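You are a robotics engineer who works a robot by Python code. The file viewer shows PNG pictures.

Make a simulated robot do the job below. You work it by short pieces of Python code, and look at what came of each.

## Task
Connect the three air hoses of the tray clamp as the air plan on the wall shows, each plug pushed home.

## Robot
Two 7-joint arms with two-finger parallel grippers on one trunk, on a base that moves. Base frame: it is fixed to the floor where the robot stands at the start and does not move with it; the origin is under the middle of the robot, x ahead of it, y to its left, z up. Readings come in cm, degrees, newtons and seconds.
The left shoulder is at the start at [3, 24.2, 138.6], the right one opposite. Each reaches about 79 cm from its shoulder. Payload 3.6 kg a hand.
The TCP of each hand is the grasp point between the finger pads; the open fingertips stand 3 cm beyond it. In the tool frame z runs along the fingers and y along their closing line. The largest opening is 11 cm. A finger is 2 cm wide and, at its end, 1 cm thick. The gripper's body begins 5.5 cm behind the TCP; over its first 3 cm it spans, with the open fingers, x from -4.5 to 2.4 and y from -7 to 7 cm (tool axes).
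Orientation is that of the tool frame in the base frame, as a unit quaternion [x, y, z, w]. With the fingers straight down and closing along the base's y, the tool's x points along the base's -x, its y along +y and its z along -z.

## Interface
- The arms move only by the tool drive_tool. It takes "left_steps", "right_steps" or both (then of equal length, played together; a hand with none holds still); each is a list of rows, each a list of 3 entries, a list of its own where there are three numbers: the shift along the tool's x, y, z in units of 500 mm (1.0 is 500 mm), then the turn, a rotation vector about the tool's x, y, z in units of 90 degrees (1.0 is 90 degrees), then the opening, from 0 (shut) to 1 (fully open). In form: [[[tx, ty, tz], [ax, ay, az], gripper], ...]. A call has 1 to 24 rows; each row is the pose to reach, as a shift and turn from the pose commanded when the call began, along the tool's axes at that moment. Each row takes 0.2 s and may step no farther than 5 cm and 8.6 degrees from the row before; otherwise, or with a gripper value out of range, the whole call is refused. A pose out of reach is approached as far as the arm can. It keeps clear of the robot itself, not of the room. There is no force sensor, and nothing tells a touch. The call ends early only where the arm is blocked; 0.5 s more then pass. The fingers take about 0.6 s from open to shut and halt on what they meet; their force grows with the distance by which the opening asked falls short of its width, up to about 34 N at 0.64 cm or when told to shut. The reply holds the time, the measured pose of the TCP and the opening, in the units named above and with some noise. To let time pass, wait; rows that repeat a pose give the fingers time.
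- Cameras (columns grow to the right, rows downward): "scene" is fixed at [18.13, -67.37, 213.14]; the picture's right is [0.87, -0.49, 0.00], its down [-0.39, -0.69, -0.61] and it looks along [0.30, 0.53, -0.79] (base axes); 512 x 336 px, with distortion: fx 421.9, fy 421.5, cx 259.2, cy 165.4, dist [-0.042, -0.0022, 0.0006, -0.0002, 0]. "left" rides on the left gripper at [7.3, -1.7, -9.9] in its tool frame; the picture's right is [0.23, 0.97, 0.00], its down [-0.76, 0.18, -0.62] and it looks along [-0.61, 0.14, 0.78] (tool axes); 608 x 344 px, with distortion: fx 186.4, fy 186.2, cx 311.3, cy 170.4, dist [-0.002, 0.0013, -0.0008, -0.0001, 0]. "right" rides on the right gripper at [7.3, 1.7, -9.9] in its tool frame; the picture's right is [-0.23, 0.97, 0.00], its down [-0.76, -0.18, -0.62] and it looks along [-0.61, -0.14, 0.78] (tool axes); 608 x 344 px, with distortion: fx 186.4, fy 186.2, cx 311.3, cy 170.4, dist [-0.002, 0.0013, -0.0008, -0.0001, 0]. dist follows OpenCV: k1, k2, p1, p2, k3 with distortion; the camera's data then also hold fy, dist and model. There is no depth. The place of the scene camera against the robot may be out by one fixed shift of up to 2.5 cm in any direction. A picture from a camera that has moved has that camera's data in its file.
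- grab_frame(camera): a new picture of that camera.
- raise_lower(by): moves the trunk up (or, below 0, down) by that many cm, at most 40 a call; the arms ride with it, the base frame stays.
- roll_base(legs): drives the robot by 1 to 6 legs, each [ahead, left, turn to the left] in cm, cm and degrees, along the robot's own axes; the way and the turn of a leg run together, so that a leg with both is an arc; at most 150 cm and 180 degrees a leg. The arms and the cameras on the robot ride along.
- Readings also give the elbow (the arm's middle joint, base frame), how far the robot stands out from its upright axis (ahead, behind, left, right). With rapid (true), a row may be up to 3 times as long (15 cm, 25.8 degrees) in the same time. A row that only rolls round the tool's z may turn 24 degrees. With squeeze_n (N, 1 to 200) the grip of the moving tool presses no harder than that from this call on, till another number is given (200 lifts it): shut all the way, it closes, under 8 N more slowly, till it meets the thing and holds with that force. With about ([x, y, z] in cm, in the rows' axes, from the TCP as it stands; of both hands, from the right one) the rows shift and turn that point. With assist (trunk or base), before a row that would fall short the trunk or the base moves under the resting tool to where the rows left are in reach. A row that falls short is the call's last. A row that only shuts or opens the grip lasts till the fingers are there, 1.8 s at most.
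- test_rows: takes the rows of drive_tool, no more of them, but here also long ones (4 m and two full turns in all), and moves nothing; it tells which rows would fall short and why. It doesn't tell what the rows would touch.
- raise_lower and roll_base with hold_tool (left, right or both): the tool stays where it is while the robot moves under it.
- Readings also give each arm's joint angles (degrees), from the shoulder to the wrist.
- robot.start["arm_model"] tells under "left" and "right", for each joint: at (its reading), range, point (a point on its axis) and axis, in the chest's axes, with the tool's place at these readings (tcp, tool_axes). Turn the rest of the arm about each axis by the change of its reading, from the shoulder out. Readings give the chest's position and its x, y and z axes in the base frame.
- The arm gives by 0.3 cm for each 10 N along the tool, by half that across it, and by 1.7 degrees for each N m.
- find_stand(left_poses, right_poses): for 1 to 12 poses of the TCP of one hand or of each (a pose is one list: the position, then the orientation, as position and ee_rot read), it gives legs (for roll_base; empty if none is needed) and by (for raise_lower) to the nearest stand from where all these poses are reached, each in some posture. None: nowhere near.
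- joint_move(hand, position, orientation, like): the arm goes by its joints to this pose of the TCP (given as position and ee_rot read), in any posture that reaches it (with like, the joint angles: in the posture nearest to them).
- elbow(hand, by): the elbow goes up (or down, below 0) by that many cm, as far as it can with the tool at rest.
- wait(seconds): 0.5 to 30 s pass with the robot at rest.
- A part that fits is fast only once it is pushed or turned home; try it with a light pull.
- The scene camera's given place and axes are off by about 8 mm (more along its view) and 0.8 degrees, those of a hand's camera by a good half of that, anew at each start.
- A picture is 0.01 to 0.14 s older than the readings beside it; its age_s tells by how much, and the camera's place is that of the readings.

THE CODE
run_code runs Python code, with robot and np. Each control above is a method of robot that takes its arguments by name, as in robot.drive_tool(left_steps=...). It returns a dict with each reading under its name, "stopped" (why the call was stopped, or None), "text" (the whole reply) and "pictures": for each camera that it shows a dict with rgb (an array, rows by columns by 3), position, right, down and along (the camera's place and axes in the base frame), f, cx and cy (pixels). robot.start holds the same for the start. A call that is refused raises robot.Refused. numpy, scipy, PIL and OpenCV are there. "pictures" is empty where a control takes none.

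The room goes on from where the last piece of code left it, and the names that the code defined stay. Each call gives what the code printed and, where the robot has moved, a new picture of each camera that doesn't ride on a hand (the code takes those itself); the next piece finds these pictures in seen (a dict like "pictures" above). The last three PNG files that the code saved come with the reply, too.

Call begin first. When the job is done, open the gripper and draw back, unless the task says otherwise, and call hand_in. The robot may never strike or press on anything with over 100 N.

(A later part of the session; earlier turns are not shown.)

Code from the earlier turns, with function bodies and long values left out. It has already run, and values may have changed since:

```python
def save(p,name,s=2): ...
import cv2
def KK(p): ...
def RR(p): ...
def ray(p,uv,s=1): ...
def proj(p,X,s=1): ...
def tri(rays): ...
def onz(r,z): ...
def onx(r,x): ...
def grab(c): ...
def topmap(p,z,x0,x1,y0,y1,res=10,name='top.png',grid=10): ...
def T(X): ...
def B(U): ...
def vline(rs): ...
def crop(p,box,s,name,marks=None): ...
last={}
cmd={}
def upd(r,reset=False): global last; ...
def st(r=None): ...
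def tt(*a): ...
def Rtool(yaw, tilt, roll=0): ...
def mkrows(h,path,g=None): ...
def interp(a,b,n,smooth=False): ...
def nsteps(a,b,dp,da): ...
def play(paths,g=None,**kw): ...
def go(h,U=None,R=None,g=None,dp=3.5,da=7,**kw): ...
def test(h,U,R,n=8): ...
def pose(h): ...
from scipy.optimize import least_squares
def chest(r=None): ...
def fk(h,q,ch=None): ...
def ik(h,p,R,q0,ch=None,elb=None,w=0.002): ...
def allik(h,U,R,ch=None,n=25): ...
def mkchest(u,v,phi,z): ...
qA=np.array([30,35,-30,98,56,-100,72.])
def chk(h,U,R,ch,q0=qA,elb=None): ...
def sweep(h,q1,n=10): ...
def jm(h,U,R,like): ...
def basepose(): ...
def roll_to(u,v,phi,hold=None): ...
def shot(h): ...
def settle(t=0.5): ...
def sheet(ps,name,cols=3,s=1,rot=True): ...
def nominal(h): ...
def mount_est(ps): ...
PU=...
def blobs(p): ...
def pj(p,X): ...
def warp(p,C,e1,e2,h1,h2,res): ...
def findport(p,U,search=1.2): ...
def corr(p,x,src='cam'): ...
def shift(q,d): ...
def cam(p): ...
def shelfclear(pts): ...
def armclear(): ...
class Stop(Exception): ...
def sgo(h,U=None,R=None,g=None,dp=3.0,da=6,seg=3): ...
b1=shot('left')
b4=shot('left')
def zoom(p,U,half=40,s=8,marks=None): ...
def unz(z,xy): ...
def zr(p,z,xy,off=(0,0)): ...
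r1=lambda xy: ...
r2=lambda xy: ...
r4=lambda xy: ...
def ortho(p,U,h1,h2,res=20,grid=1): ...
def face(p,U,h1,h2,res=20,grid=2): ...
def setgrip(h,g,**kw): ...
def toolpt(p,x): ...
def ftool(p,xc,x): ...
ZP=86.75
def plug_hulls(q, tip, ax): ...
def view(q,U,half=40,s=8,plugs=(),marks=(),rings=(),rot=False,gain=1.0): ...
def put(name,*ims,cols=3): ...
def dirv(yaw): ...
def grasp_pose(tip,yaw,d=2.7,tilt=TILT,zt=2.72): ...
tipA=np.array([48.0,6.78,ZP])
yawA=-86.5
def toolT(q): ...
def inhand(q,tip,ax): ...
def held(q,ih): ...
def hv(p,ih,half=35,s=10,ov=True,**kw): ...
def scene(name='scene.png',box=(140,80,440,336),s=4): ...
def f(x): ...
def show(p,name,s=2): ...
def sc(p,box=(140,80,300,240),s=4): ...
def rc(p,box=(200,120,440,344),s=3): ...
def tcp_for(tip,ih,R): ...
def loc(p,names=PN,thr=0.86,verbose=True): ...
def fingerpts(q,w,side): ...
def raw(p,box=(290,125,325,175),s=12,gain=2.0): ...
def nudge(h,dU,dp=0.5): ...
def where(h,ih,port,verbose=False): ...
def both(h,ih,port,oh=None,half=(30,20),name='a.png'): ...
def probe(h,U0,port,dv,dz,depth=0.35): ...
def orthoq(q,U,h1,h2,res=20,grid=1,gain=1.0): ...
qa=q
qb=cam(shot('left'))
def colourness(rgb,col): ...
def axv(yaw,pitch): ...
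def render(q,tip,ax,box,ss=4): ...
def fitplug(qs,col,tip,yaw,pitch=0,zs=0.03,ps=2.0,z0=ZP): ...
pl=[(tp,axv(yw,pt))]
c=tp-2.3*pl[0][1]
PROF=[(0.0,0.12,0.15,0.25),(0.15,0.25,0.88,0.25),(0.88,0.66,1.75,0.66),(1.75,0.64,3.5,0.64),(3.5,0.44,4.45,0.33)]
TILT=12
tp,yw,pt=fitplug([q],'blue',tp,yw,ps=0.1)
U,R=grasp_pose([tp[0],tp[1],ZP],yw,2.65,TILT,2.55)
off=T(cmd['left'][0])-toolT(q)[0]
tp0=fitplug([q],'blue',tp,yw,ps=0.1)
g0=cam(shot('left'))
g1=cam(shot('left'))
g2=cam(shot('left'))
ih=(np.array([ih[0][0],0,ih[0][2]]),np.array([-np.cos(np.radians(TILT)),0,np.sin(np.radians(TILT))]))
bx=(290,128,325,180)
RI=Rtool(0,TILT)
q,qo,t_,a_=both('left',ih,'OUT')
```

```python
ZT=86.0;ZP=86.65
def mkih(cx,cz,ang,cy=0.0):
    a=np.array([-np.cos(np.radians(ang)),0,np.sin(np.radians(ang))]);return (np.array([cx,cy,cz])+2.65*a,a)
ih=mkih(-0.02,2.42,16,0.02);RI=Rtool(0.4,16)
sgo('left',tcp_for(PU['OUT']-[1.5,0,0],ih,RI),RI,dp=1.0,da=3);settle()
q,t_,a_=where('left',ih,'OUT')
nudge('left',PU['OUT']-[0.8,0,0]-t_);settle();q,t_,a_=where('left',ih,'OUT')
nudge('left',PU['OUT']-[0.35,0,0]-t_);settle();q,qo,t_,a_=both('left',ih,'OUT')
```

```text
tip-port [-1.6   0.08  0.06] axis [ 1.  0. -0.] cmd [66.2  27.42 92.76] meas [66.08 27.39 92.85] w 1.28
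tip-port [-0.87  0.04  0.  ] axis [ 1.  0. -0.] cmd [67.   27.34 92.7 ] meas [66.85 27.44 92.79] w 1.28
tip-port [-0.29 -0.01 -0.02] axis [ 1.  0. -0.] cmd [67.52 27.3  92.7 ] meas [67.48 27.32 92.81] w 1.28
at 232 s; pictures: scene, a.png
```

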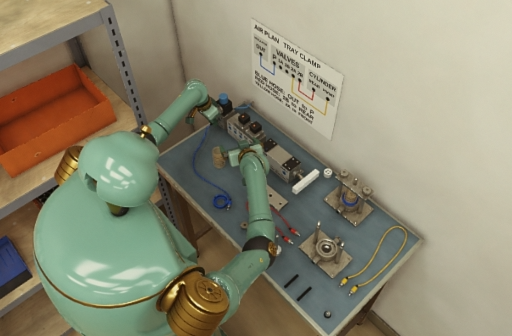

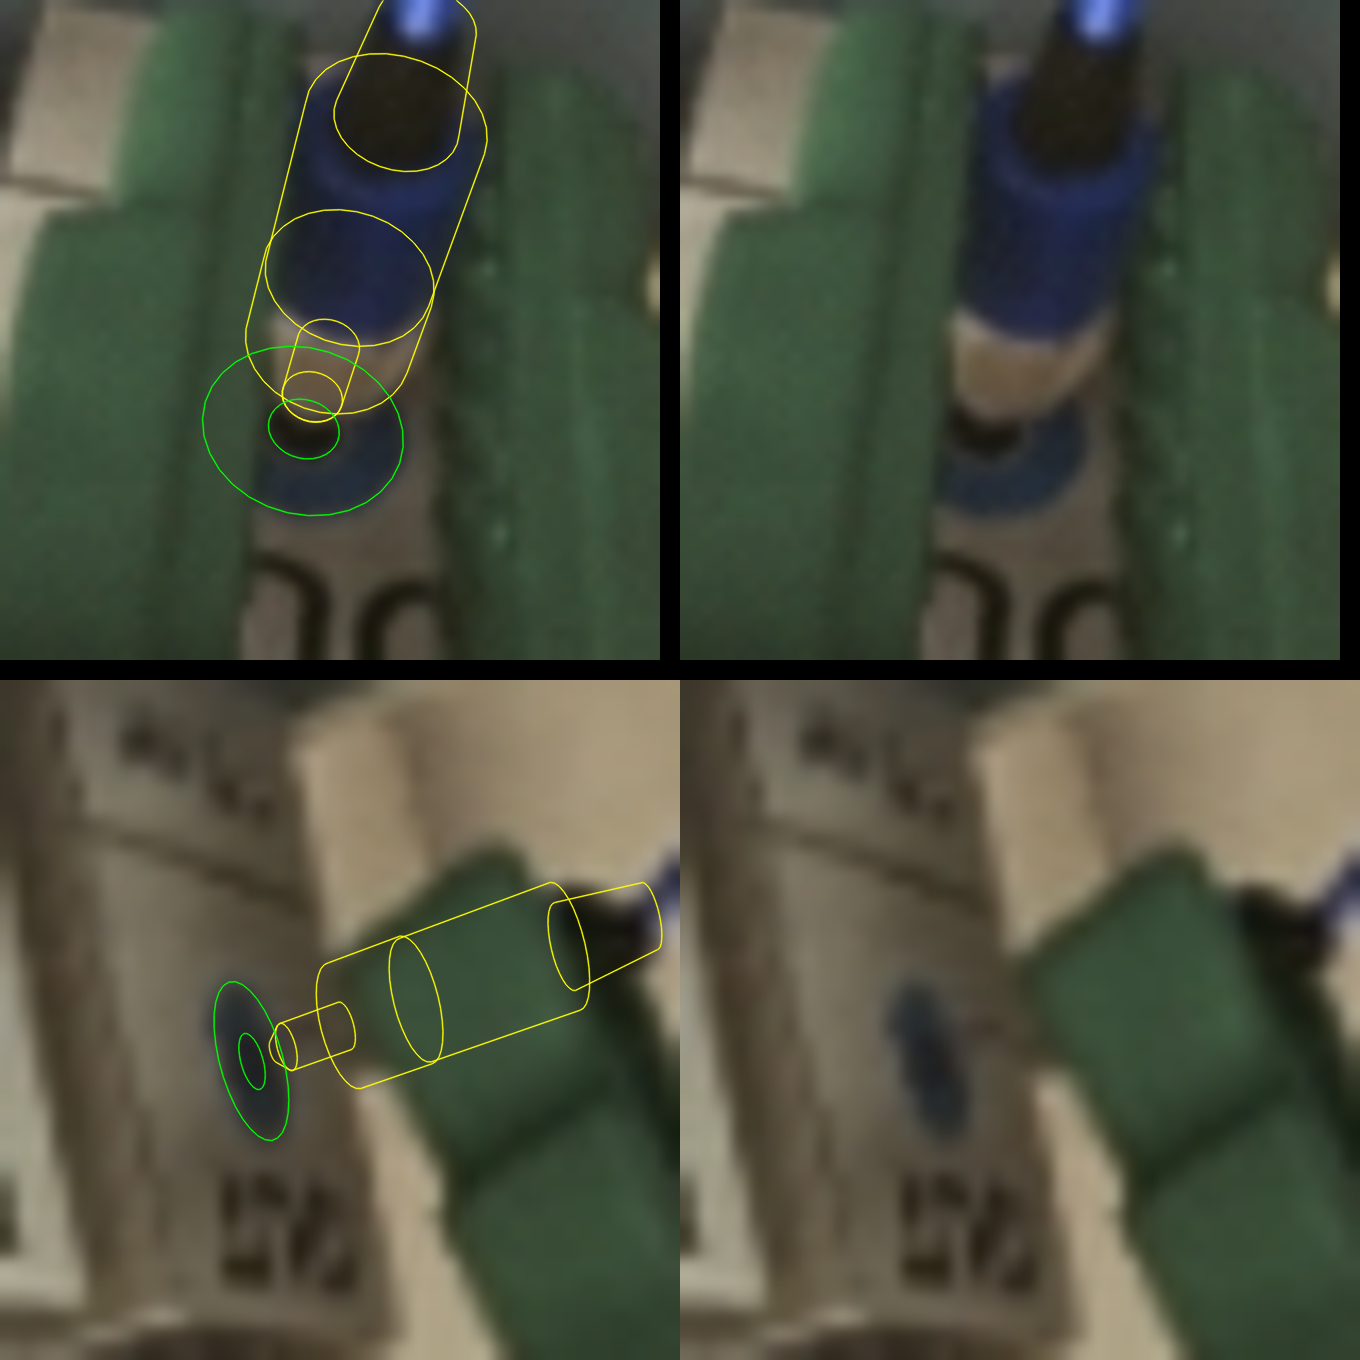

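```python
nudge('left',[0.1,0,0.07],dp=0.15)
qs=[]
for k in range(5):
    nudge('left',[0.22,0,0.0],dp=0.12);settle();q,t_,a_=where('left',ih,'OUT');qs.append(q)
put('b.png',raw(g2,bx),*[raw(x,bx) for x in qs],cols=3)
```

```text
tip-port [ 0.02 -0.01  0.02] axis [ 1.  0. -0.] cmd [67.84 27.3  92.77] meas [67.7  27.4  92.74] w 1.28
tip-port [ 0.17 -0.01  0.01] axis [ 1.  0. -0.] cmd [68.06 27.3  92.77] meas [67.86 27.46 92.82] w 1.28
tip-port [ 0.26 -0.01 -0.  ] axis [ 1.    0.   -0.01] cmd [68.28 27.3  92.77] meas [67.9  27.28 92.79] w 1.28
tip-port [ 0.38 -0.01  0.  ] axis [ 1.   -0.   -0.01] cmd [68.5  27.3  92.77] meas [68.09 27.39 92.86] w 1.28
tip-port [ 0.48 -0.01 -0.  ] axis [ 1.   -0.   -0.01] cmd [68.72 27.3  92.77] meas [68.1  27.38 92.84] w 1.28
at 239 s; pictures: scene, b.png
```

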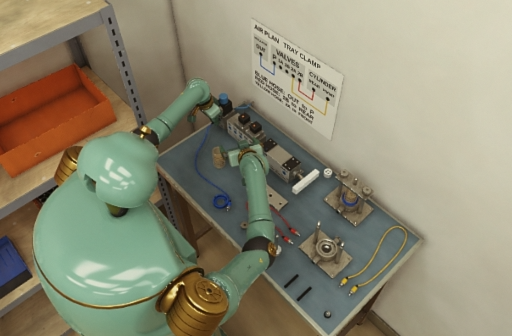

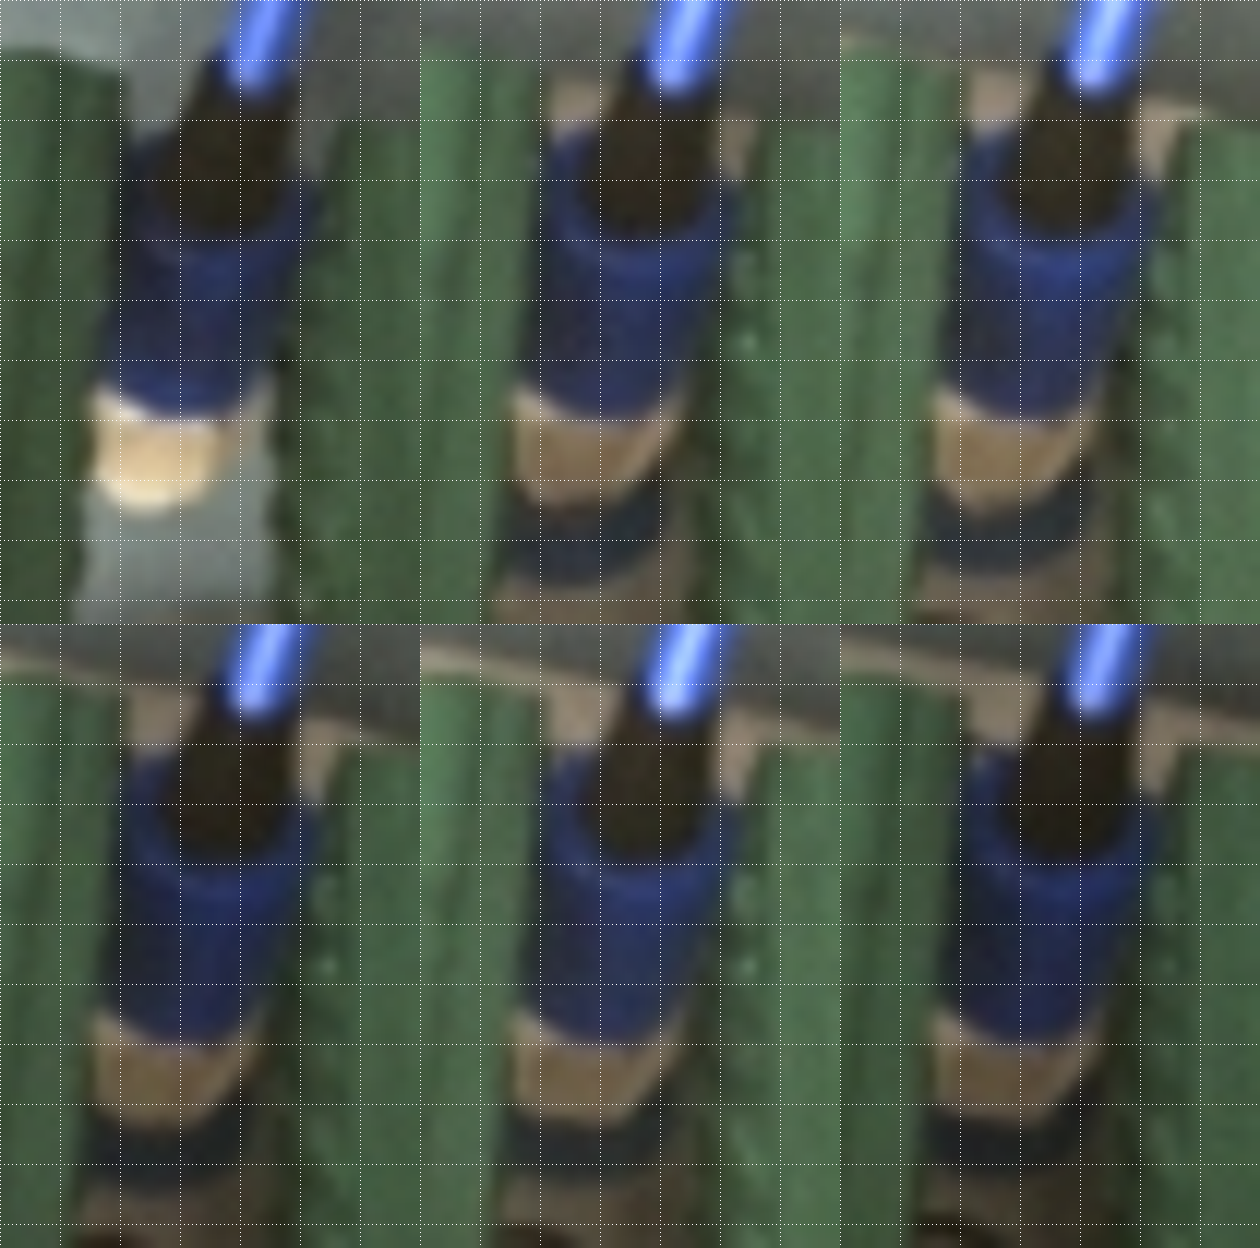

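```python
qs=[]
for k in range(4):
    nudge('left',[0.2,0,0.0],dp=0.12);settle();q,t_,a_=where('left',ih,'OUT');qs.append(q)
    if (t_-PU['OUT'])[0]>0.85: break
put('b.png',raw(g2,bx),*[raw(x,bx) for x in qs],cols=3)
q,qo,t_,a_=both('left',ih,'OUT')
```

```text
tip-port [ 0.55 -0.01  0.  ] axis [ 1.   -0.   -0.01] cmd [68.92 27.3  92.77] meas [68.29 27.34 92.8 ] w 1.28
tip-port [ 0.88 -0.   -0.03] axis [ 1.   -0.   -0.01] cmd [69.12 27.3  92.77] meas [68.66 27.43 92.72] w 1.28
tip-port [ 0.88 -0.   -0.03] axis [ 1.   -0.   -0.01] cmd [69.12 27.3  92.77] meas [68.66 27.43 92.72] w 1.28
at 241 s; pictures: scene, b.png, a.png
```

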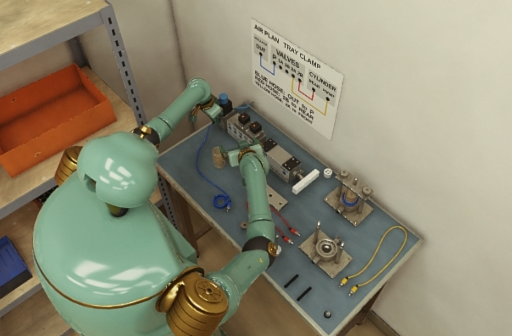

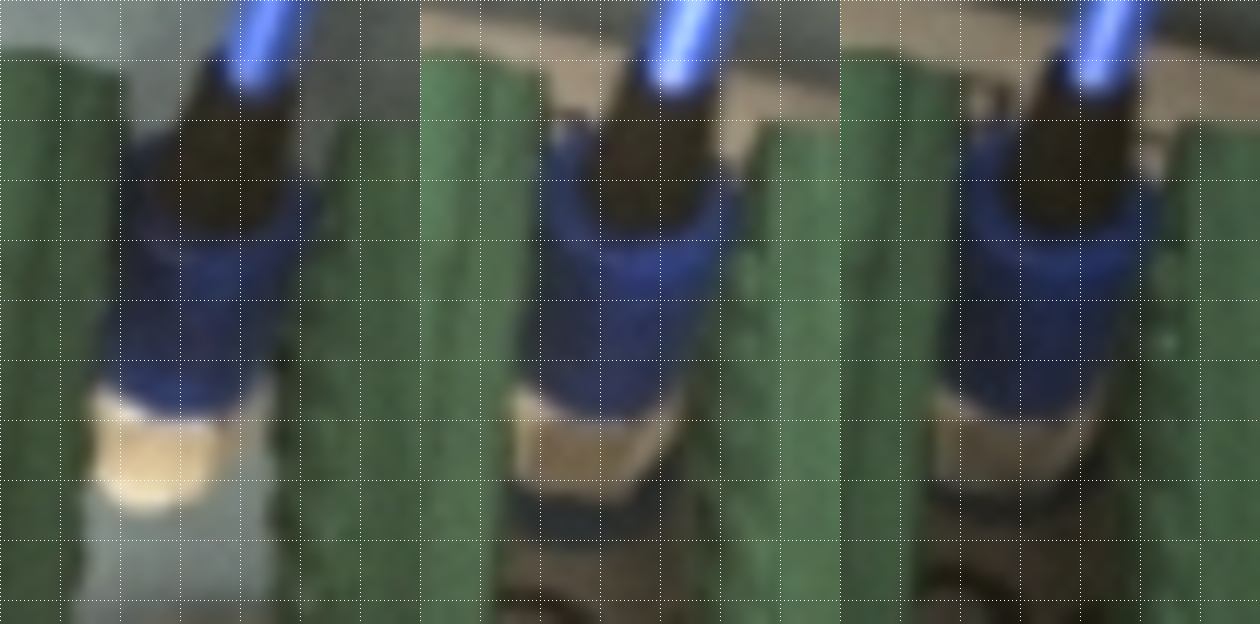

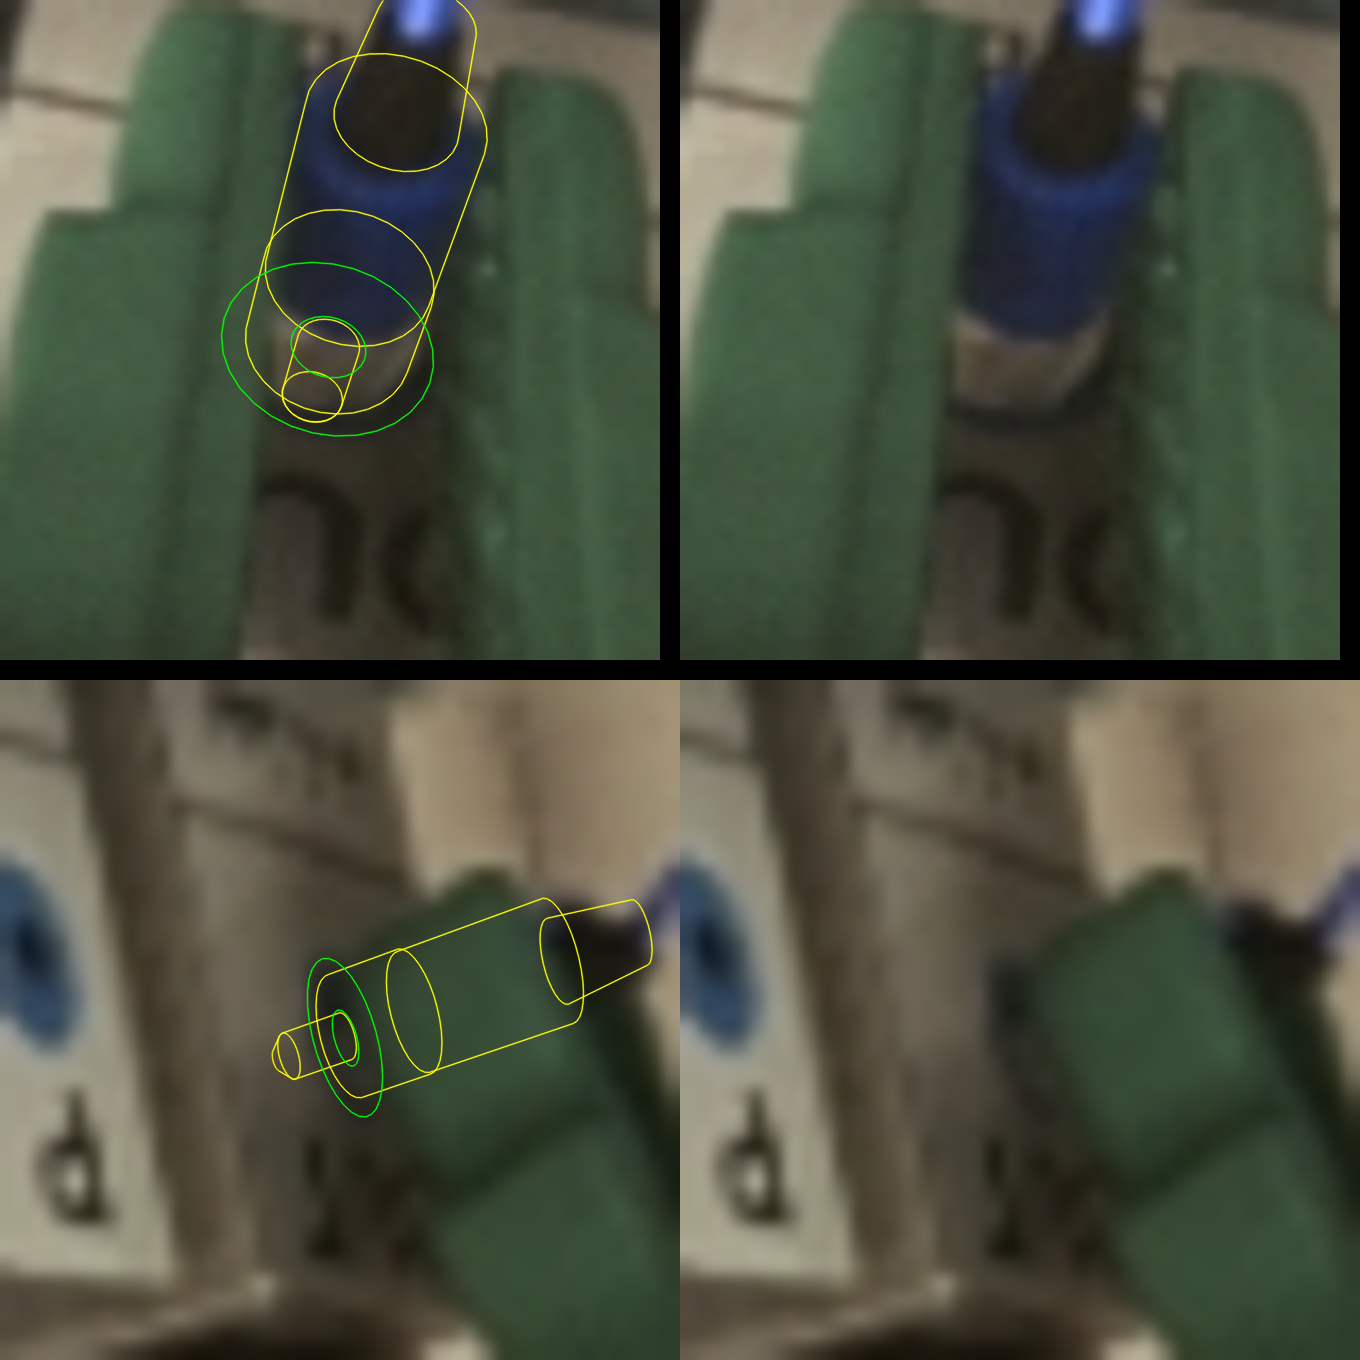

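```python
nudge('left',[0.15,0,0.0],dp=0.12);settle();q,t_,a_=where('left',ih,'OUT')
nudge('left',[-0.58,0,0.0],dp=0.2);settle();q,t_,a_=where('left',ih,'OUT')
nudge('left',[-0.22,0,0.0],dp=0.12);settle();q,t_,a_=where('left',ih,'OUT');qp=q
nudge('left',[0.22,0,0.0],dp=0.12);settle();q,t_,a_=where('left',ih,'OUT')
put('b.png',raw(qs[-1],bx),raw(qp,bx))
```

```text
tip-port [ 0.94 -0.   -0.03] axis [ 1.   -0.   -0.01] cmd [69.27 27.3  92.77] meas [68.56 27.48 92.8 ] w 1.28
tip-port [ 0.93  0.01 -0.01] axis [1. 0. 0.] cmd [68.69 27.3  92.77] meas [68.54 27.48 92.76] w 1.28
tip-port [ 0.93  0.   -0.01] axis [1.   0.   0.01] cmd [68.47 27.3  92.77] meas [68.65 27.28 92.76] w 1.28
tip-port [0.91 0.01 0.  ] axis [1. 0. 0.] cmd [68.69 27.3  92.77] meas [68.67 27.29 92.78] w 1.28
at 246 s; pictures: scene, b.png
```

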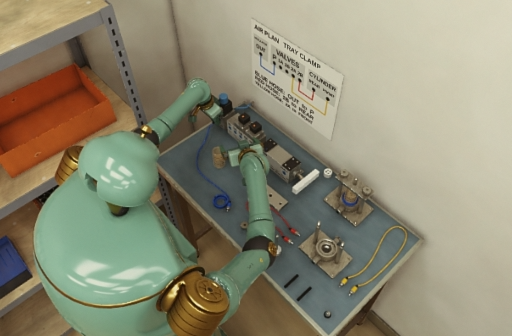

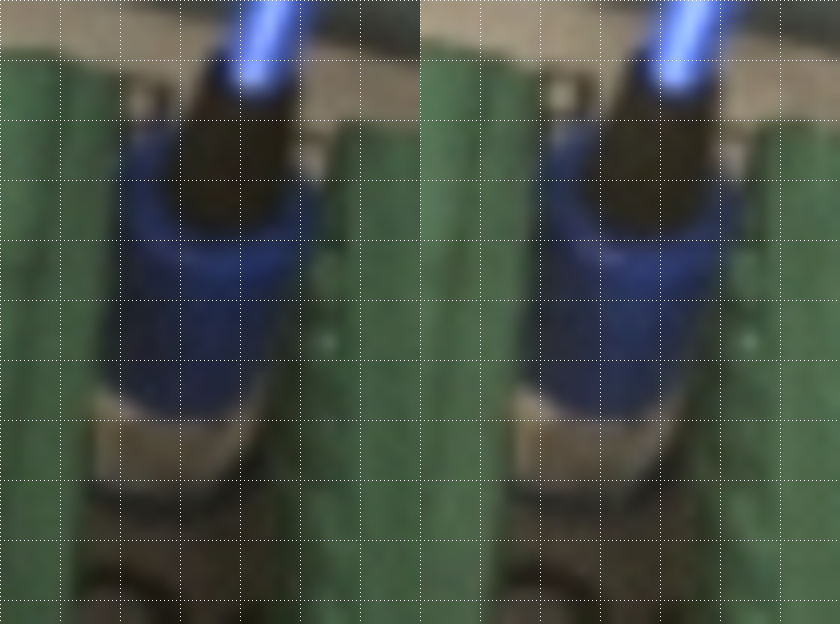

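```python
setgrip('left',0.24); 
nudge('left',[-1.2,0,3.5],dp=1.0)
sgo('left',[63,24,100],Rtool(10,16))
sgo('right',[55,-18,108],Rtool(55,45)); sgo('right',[48,-38,114],Rtool(30,35))
sgo('left',[66,24,102],Rtool(50,20));settle();c1=loc(shot('left'))
sgo('left',[56,8,104],Rtool(0,0));settle();c2=cam(shot('left'));st()
hp=[(PU['OUT']+[0.88,0,0],dirv(0))]
put('a.png',view(c1,PU['OUT']-[1,0,0],30,11,hp,gain=1.4),view(c1,PU['OUT']-[1,0,0],30,11,gain=1.4))
put('b.png',orthoq(c2,[55,5,ZP],28,17,24,5))
```

```text
loc left ['P', '1A'] [-0.12  0.04 -0.05  0.    0.08  0.05] cost 2.0
OFF left 3.488636158020571 t: 259.2
left_position: [53.45, 24.08, 103.57]
left_ee_rot: [-0.193, 0.981, 0.017, 0.027]
left_grip_width: 2.68
left_joint angles: [48.1, -22.4, 30.1, 95.9, 32.2, -165.0, 47.9]
left_elbow: [34.65, 4.87, 109.35]
left hand out of reach, approached as far as the arm can: row 2 (row 2: the arm would meet the robot's body; short by 1.3 cm and 4.0 degrees)
right_position: [55.48, -25.88, 114.01]
right_e
t 259.2 stopped None base [11.85, -14.42, 13.5] chest [14.21, -13.99, 128.73]
left T [ 57.57  11.09 103.57] z [ 0.06  0.03 -1.  ] x [-0.99 -0.15 -0.06] w 2.68 elb [ 34.84  -3.26 109.35] [48.1, -22.4, 30.1, 95.9, 32.2, -165.0, 47.9]
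right T [ 48.01 -37.99 114.01] z [ 0.49  0.29 -0.82] x [-0.71 -0.41 -0.57] w 10.95 elb [ 26.3  -67.59 119.17] [51.8, 61.7, -39.5, 140.6, 96.2, -101.0, 68.5]
Traceback (most recent call last):
  File "code54", line 7, in <module>
    sgo('left',[56,8,104],Rtool(0,0));settle();c2=cam(shot('left'));st()
    ~~~^^^^^^^^^^^^^^^^^^^^^^^^^^^^^^
  File "code19", line 22, in sgo
    upd(r,True); st(); raise Stop(str(r['stopped']))
                       ^^^^^^^^^^^^^^^^^^^^^^^^^^^^^
Stop: None
at 259 s; pictures: scene
```

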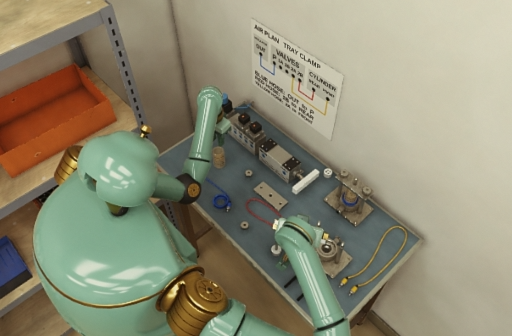

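```python
def repose(h,U,R,elb):
    q=chk(h,U,R,chest(),np.array(qA if h=='left' else [50,15,-55,100,60,-100,70.]),elb=B(elb))
    q0=np.array(last[h+'_joint angles']);zs=[]
    for s_ in np.linspace(0,1,11):
        p_,R_,pts=fk(h,q0+(q-q0)*s_);zs.append([*T(p_),T(pts[3])[2],shelfclear([T(pts[i]) for i in(1,3,5)]+[T(p_)])])
    zs=np.array(zs);print('min',zs.min(0),'max',zs.max(0)); return q
U,R=[55,6,104],Rtool(-10,14)
q=repose('left',U,R,[32,21,108])
jm('left',U,R,q);settle();st();c2=cam(shot('left'))
hp=[(PU['OUT']+[0.88,0,0],dirv(0))]
put('a.png',view(c1,PU['OUT']-[1,0,0],30,11,hp,gain=1.4),view(c1,PU['OUT']-[1,0,0],30,11,gain=1.4))
put('b.png',orthoq(c2,[55,5,ZP],28,17,24,5));scene()
```

```text
left [55, 6, 104] err 0.0 [  45.   36.  -36.  112.  100. -136.   85.] elb [ 31.  24. 110.]
min [ 55.     6.   103.66 107.57  10.17] max [ 64.03  12.88 113.55 110.17  27.31]
t 262.1 stopped None base [11.85, -14.43, 13.5] chest [14.34, -14.03, 128.68]
left T [ 54.98   5.95 104.04] z [ 0.24 -0.04 -0.97] x [-0.96  0.17 -0.24] w 2.68 elb [ 31.51  25.53 111.23] [47.2, 38.9, -39.6, 112.1, 99.8, -132.0, 85.4]
right T [ 47.98 -38.05 114.01] z [ 0.49  0.29 -0.82] x [-0.71 -0.41 -0.57] w 10.95 elb [ 26.65 -67.72 119.24] [52.1, 61.8, -39.5, 140.6, 96.6, -101.2, 68.6]
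at 262 s; pictures: scene, a.png, b.png, scene.png
```

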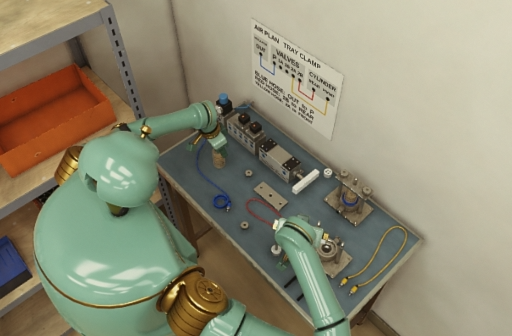

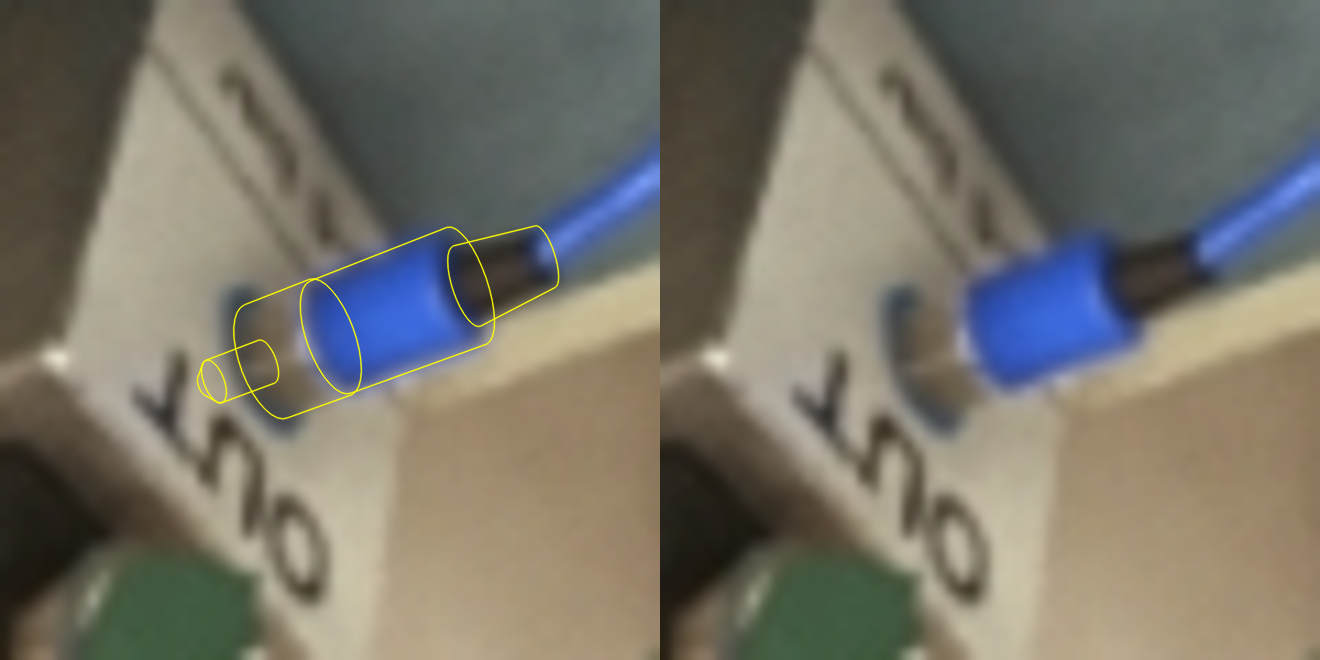

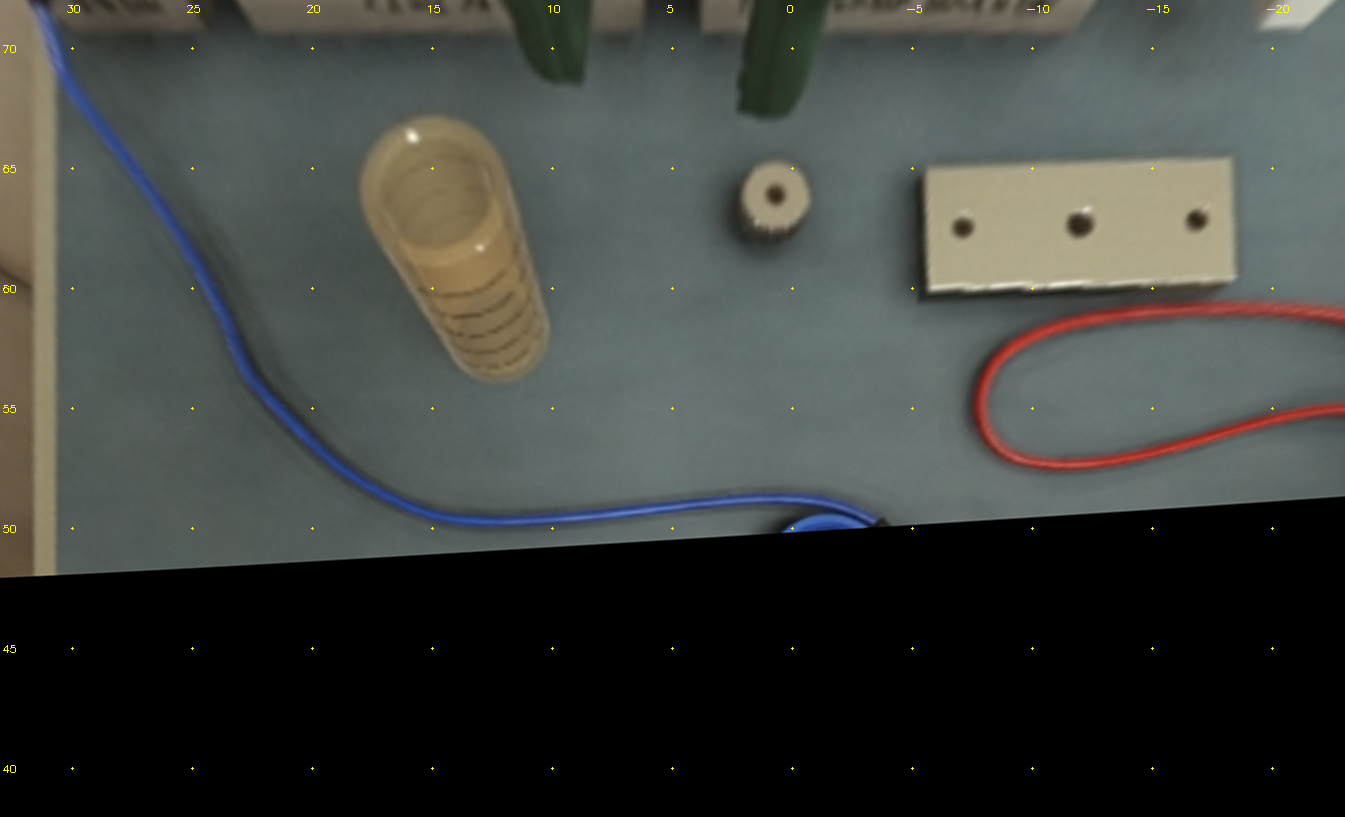

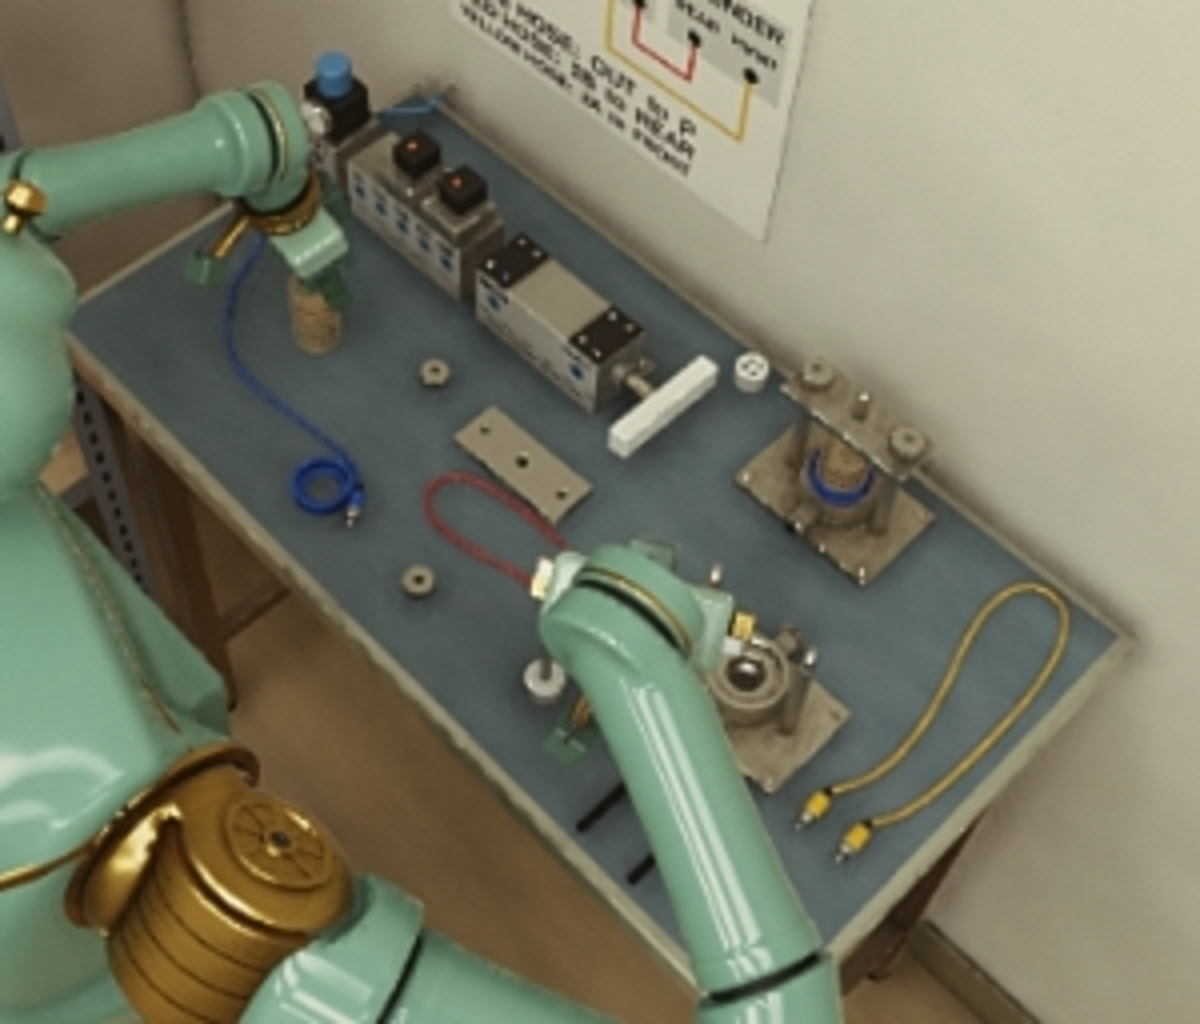

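```python
sgo('left',[52,-2,100],Rtool(-55,14));sgo('left',[48,-7,96],Rtool(-100,12));settle();st();c3=cam(shot('left'))
put('b.png',orthoq(c3,[50,-3,ZP],10,8,50,1));show(c3,'left.png')
```

```text
t 268.6 stopped None base [11.85, -14.43, 13.5] chest [14.28, -14.06, 128.76]
left T [48.01 -7.04 96.04] z [-0.03 -0.2  -0.98] x [ 0.17  0.96 -0.21] w 2.68 elb [ 30.41  17.1  105.11] [37.4, 22.3, -44.0, 107.9, 100.1, -133.6, 4.9]
right T [ 47.97 -38.04 114.01] z [ 0.49  0.29 -0.82] x [-0.71 -0.41 -0.57] w 10.95 elb [ 26.39 -67.59 119.06] [51.8, 61.7, -39.5, 140.6, 96.2, -101.0, 68.4]
at 269 s; pictures: scene, b.png, left.png
```

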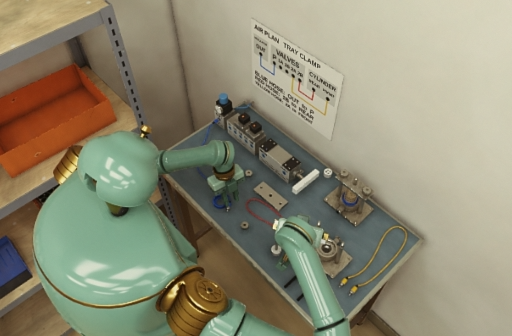

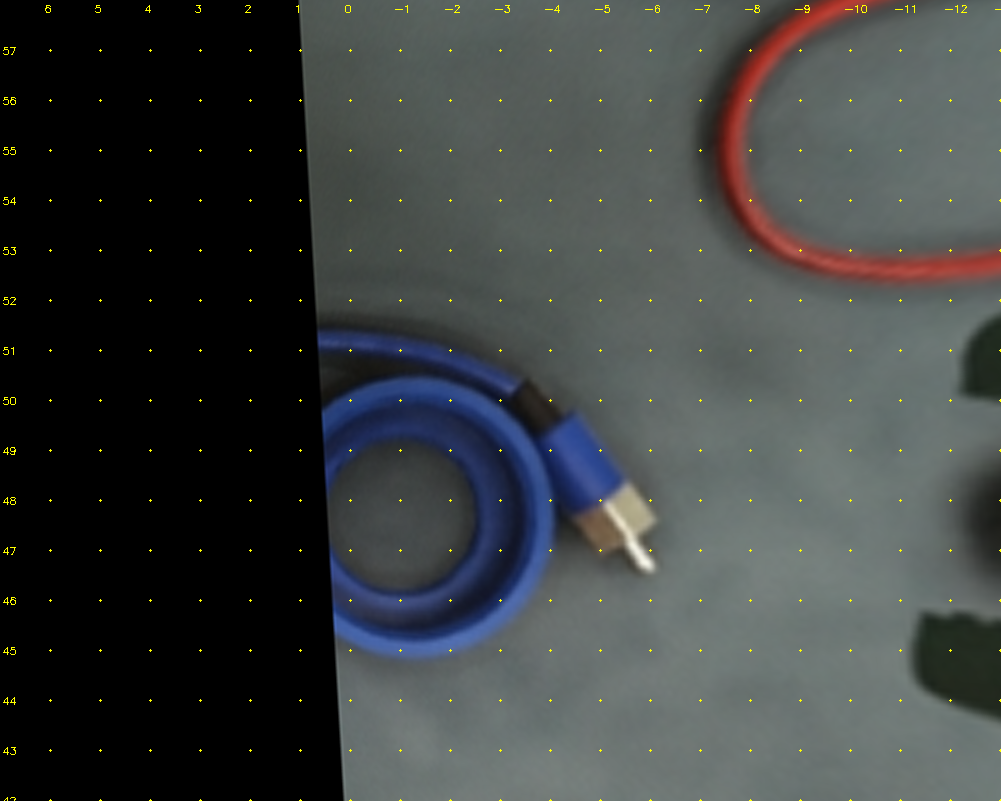

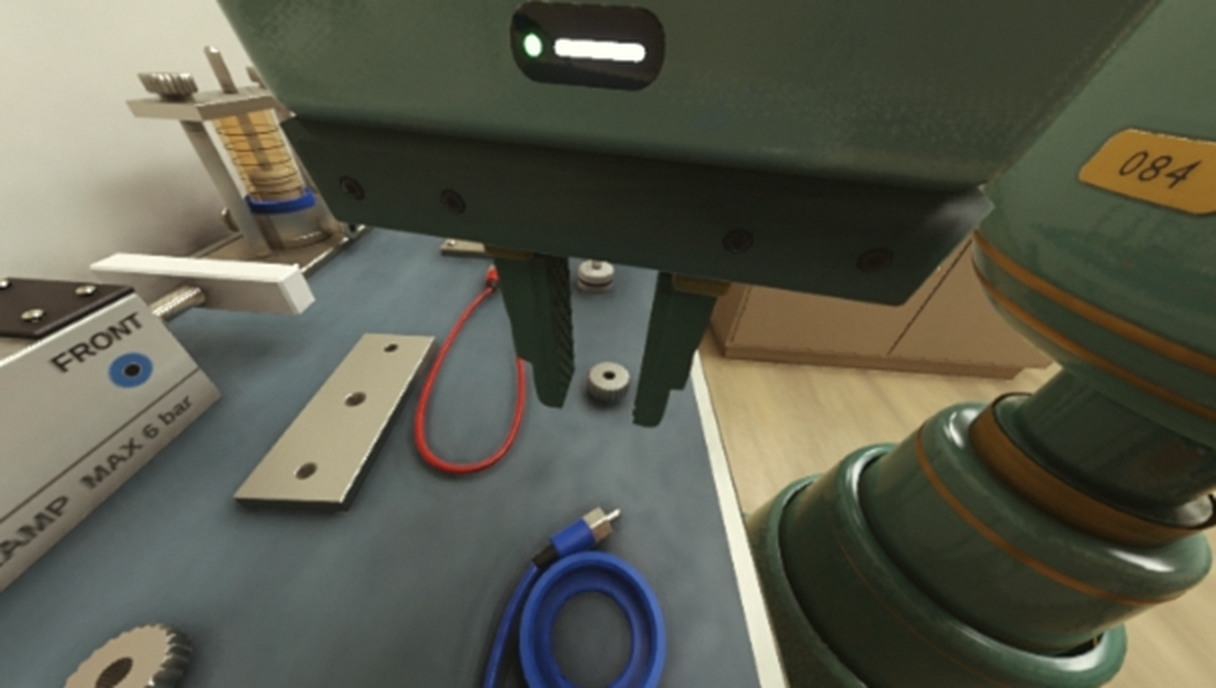

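```python
R=Rtool(-88,4)
sgo('left',[50.9,3.6,92],R,g=0.2);settle();c4=cam(shot('left'))
sgo('left',[50.9,3.6,89.15],R,dp=1);settle()
print(setgrip('left',0.0,squeeze_n=8))
sgo('left',[52,4,90.2],dp=0.7);sgo('left',[55,6,89.6],Rtool(-80,4),dp=0.7);settle(1);c5=cam(shot('left'))
put('b.png',orthoq(c4,[52,0,ZP],10,8,40,1),orthoq(c5,[52,0,ZP],10,8,40,1));show(c5,'left.png')
```

```text
0.26
at 278 s; pictures: scene, b.png, left.png
```

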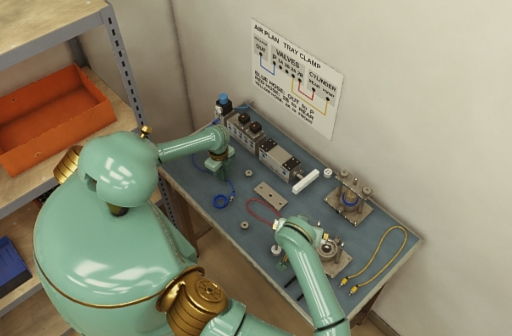

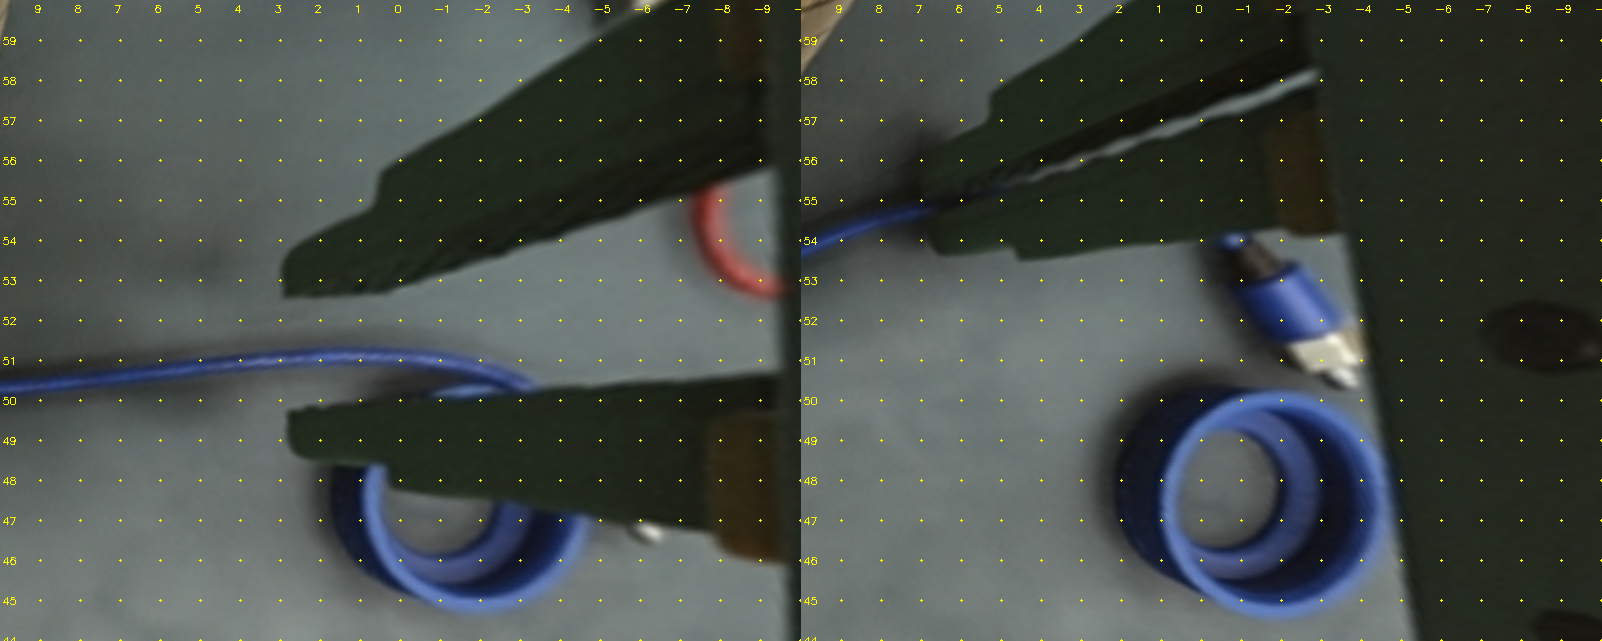

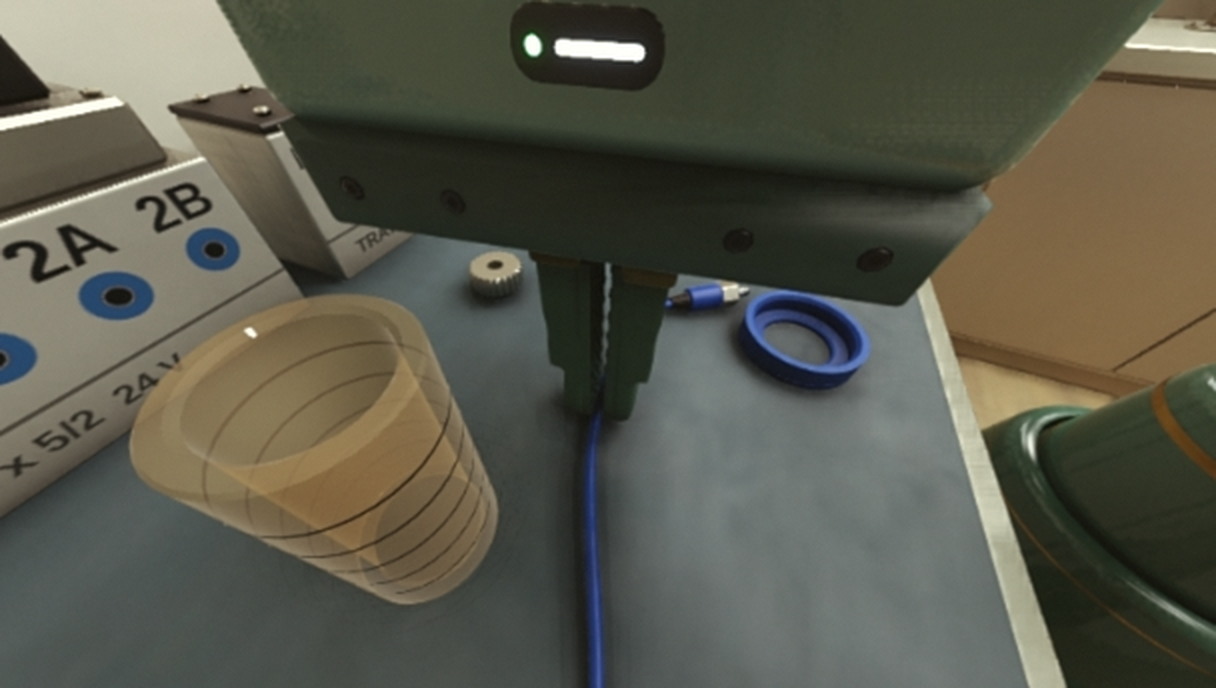

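```python
sgo('left',[57,5,89.25],Rtool(-76,4),dp=0.6);settle()
setgrip('left',0.08);setgrip('left',0.26,squeeze_n=200);settle(1)
nudge('left',[0,-0.5,5],dp=1.0)
sgo('left',[52,-7,96],Rtool(-90,8));settle();c6=cam(shot('left'))
put('b.png',orthoq(c6,[52,-2,ZP],10,8,50,1))
```

```text
at 287 s; pictures: scene, b.png
```

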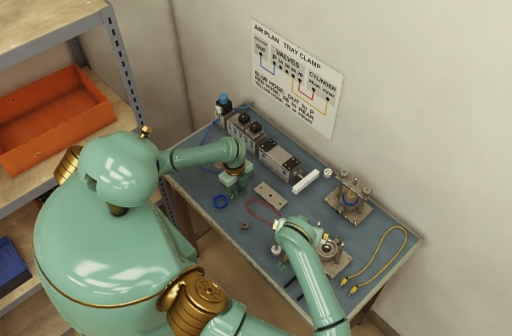

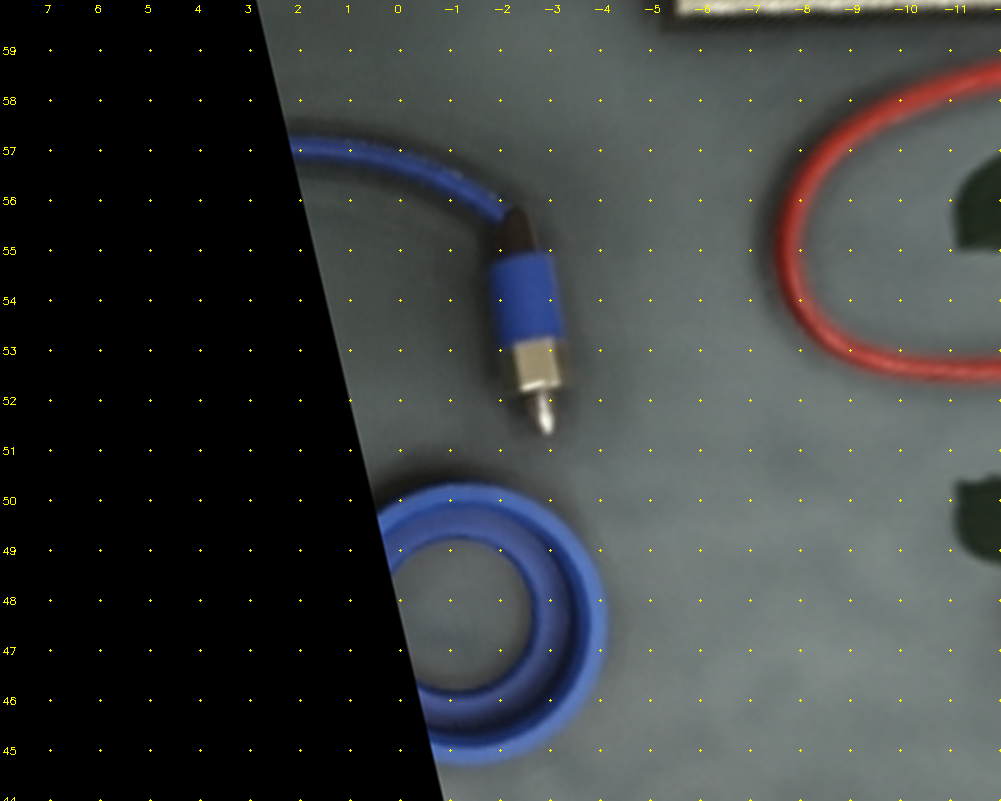

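```python
tp,yw,pt=fitplug([c6],'blue',[51.4,-2.9,ZP],-172,ps=3,z0=ZP)
U,R=grasp_pose([tp[0],tp[1],ZP],yw,2.65,TILT,2.55);print(U)
test('left',U,R)
sgo('left',[53,-4,95],Rtool(-130,10));sgo('left',U+[0,0,3],R);settle();st();c7=cam(shot('left'))
tp,yw,pt=fitplug([c7],'blue',tp,yw,ps=3,z0=ZP)
tp,yw,pt=fitplug([c6,c7],'blue',tp,yw,ps=5,zs=0.1,z0=ZP)
pl=[(tp,axv(yw,pt))];c=tp-2.3*pl[0][1]
put('a.png',view(c6,c,35,10,pl,gain=1.4),view(c6,c,35,10,gain=1.4),view(c7,c,35,10,pl,gain=1.4),view(c7,c,35,10,gain=1.4),cols=2)
```

```text
fit tip [51.32 -2.81 86.96] centre [53.93 -2.51 86.64] yaw -173.3 pitch 6.9
[54.48 -2.44 89.14]
every row is in reach
t 292.5 stopped None base [11.85, -14.43, 13.5] chest [14.3, -14.06, 128.71]
left T [54.57 -2.6  92.14] z [-0.21 -0.02 -0.98] x [ 0.97  0.12 -0.21] w 2.84 elb [ 34.47  13.86 107.42] [46.0, 15.6, -43.0, 78.7, 102.6, -142.6, -77.9]
right T [ 47.98 -38.06 114.  ] z [ 0.5   0.29 -0.82] x [-0.71 -0.4  -0.57] w 10.95 elb [ 26.39 -67.59 119.06] [51.9, 61.8, -39.5, 140.6, 96.3, -101.1, 68.5]
fit tip [51.37 -2.98 86.7 ] centre [53.99 -2.58 86.64] yaw -171.4 pitch 1.3
fit tip [51.33 -2.9  86.88] centre [53.95 -2.55 86.61] yaw -172.4 pitch 5.9
at 293 s; pictures: scene, a.png
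```

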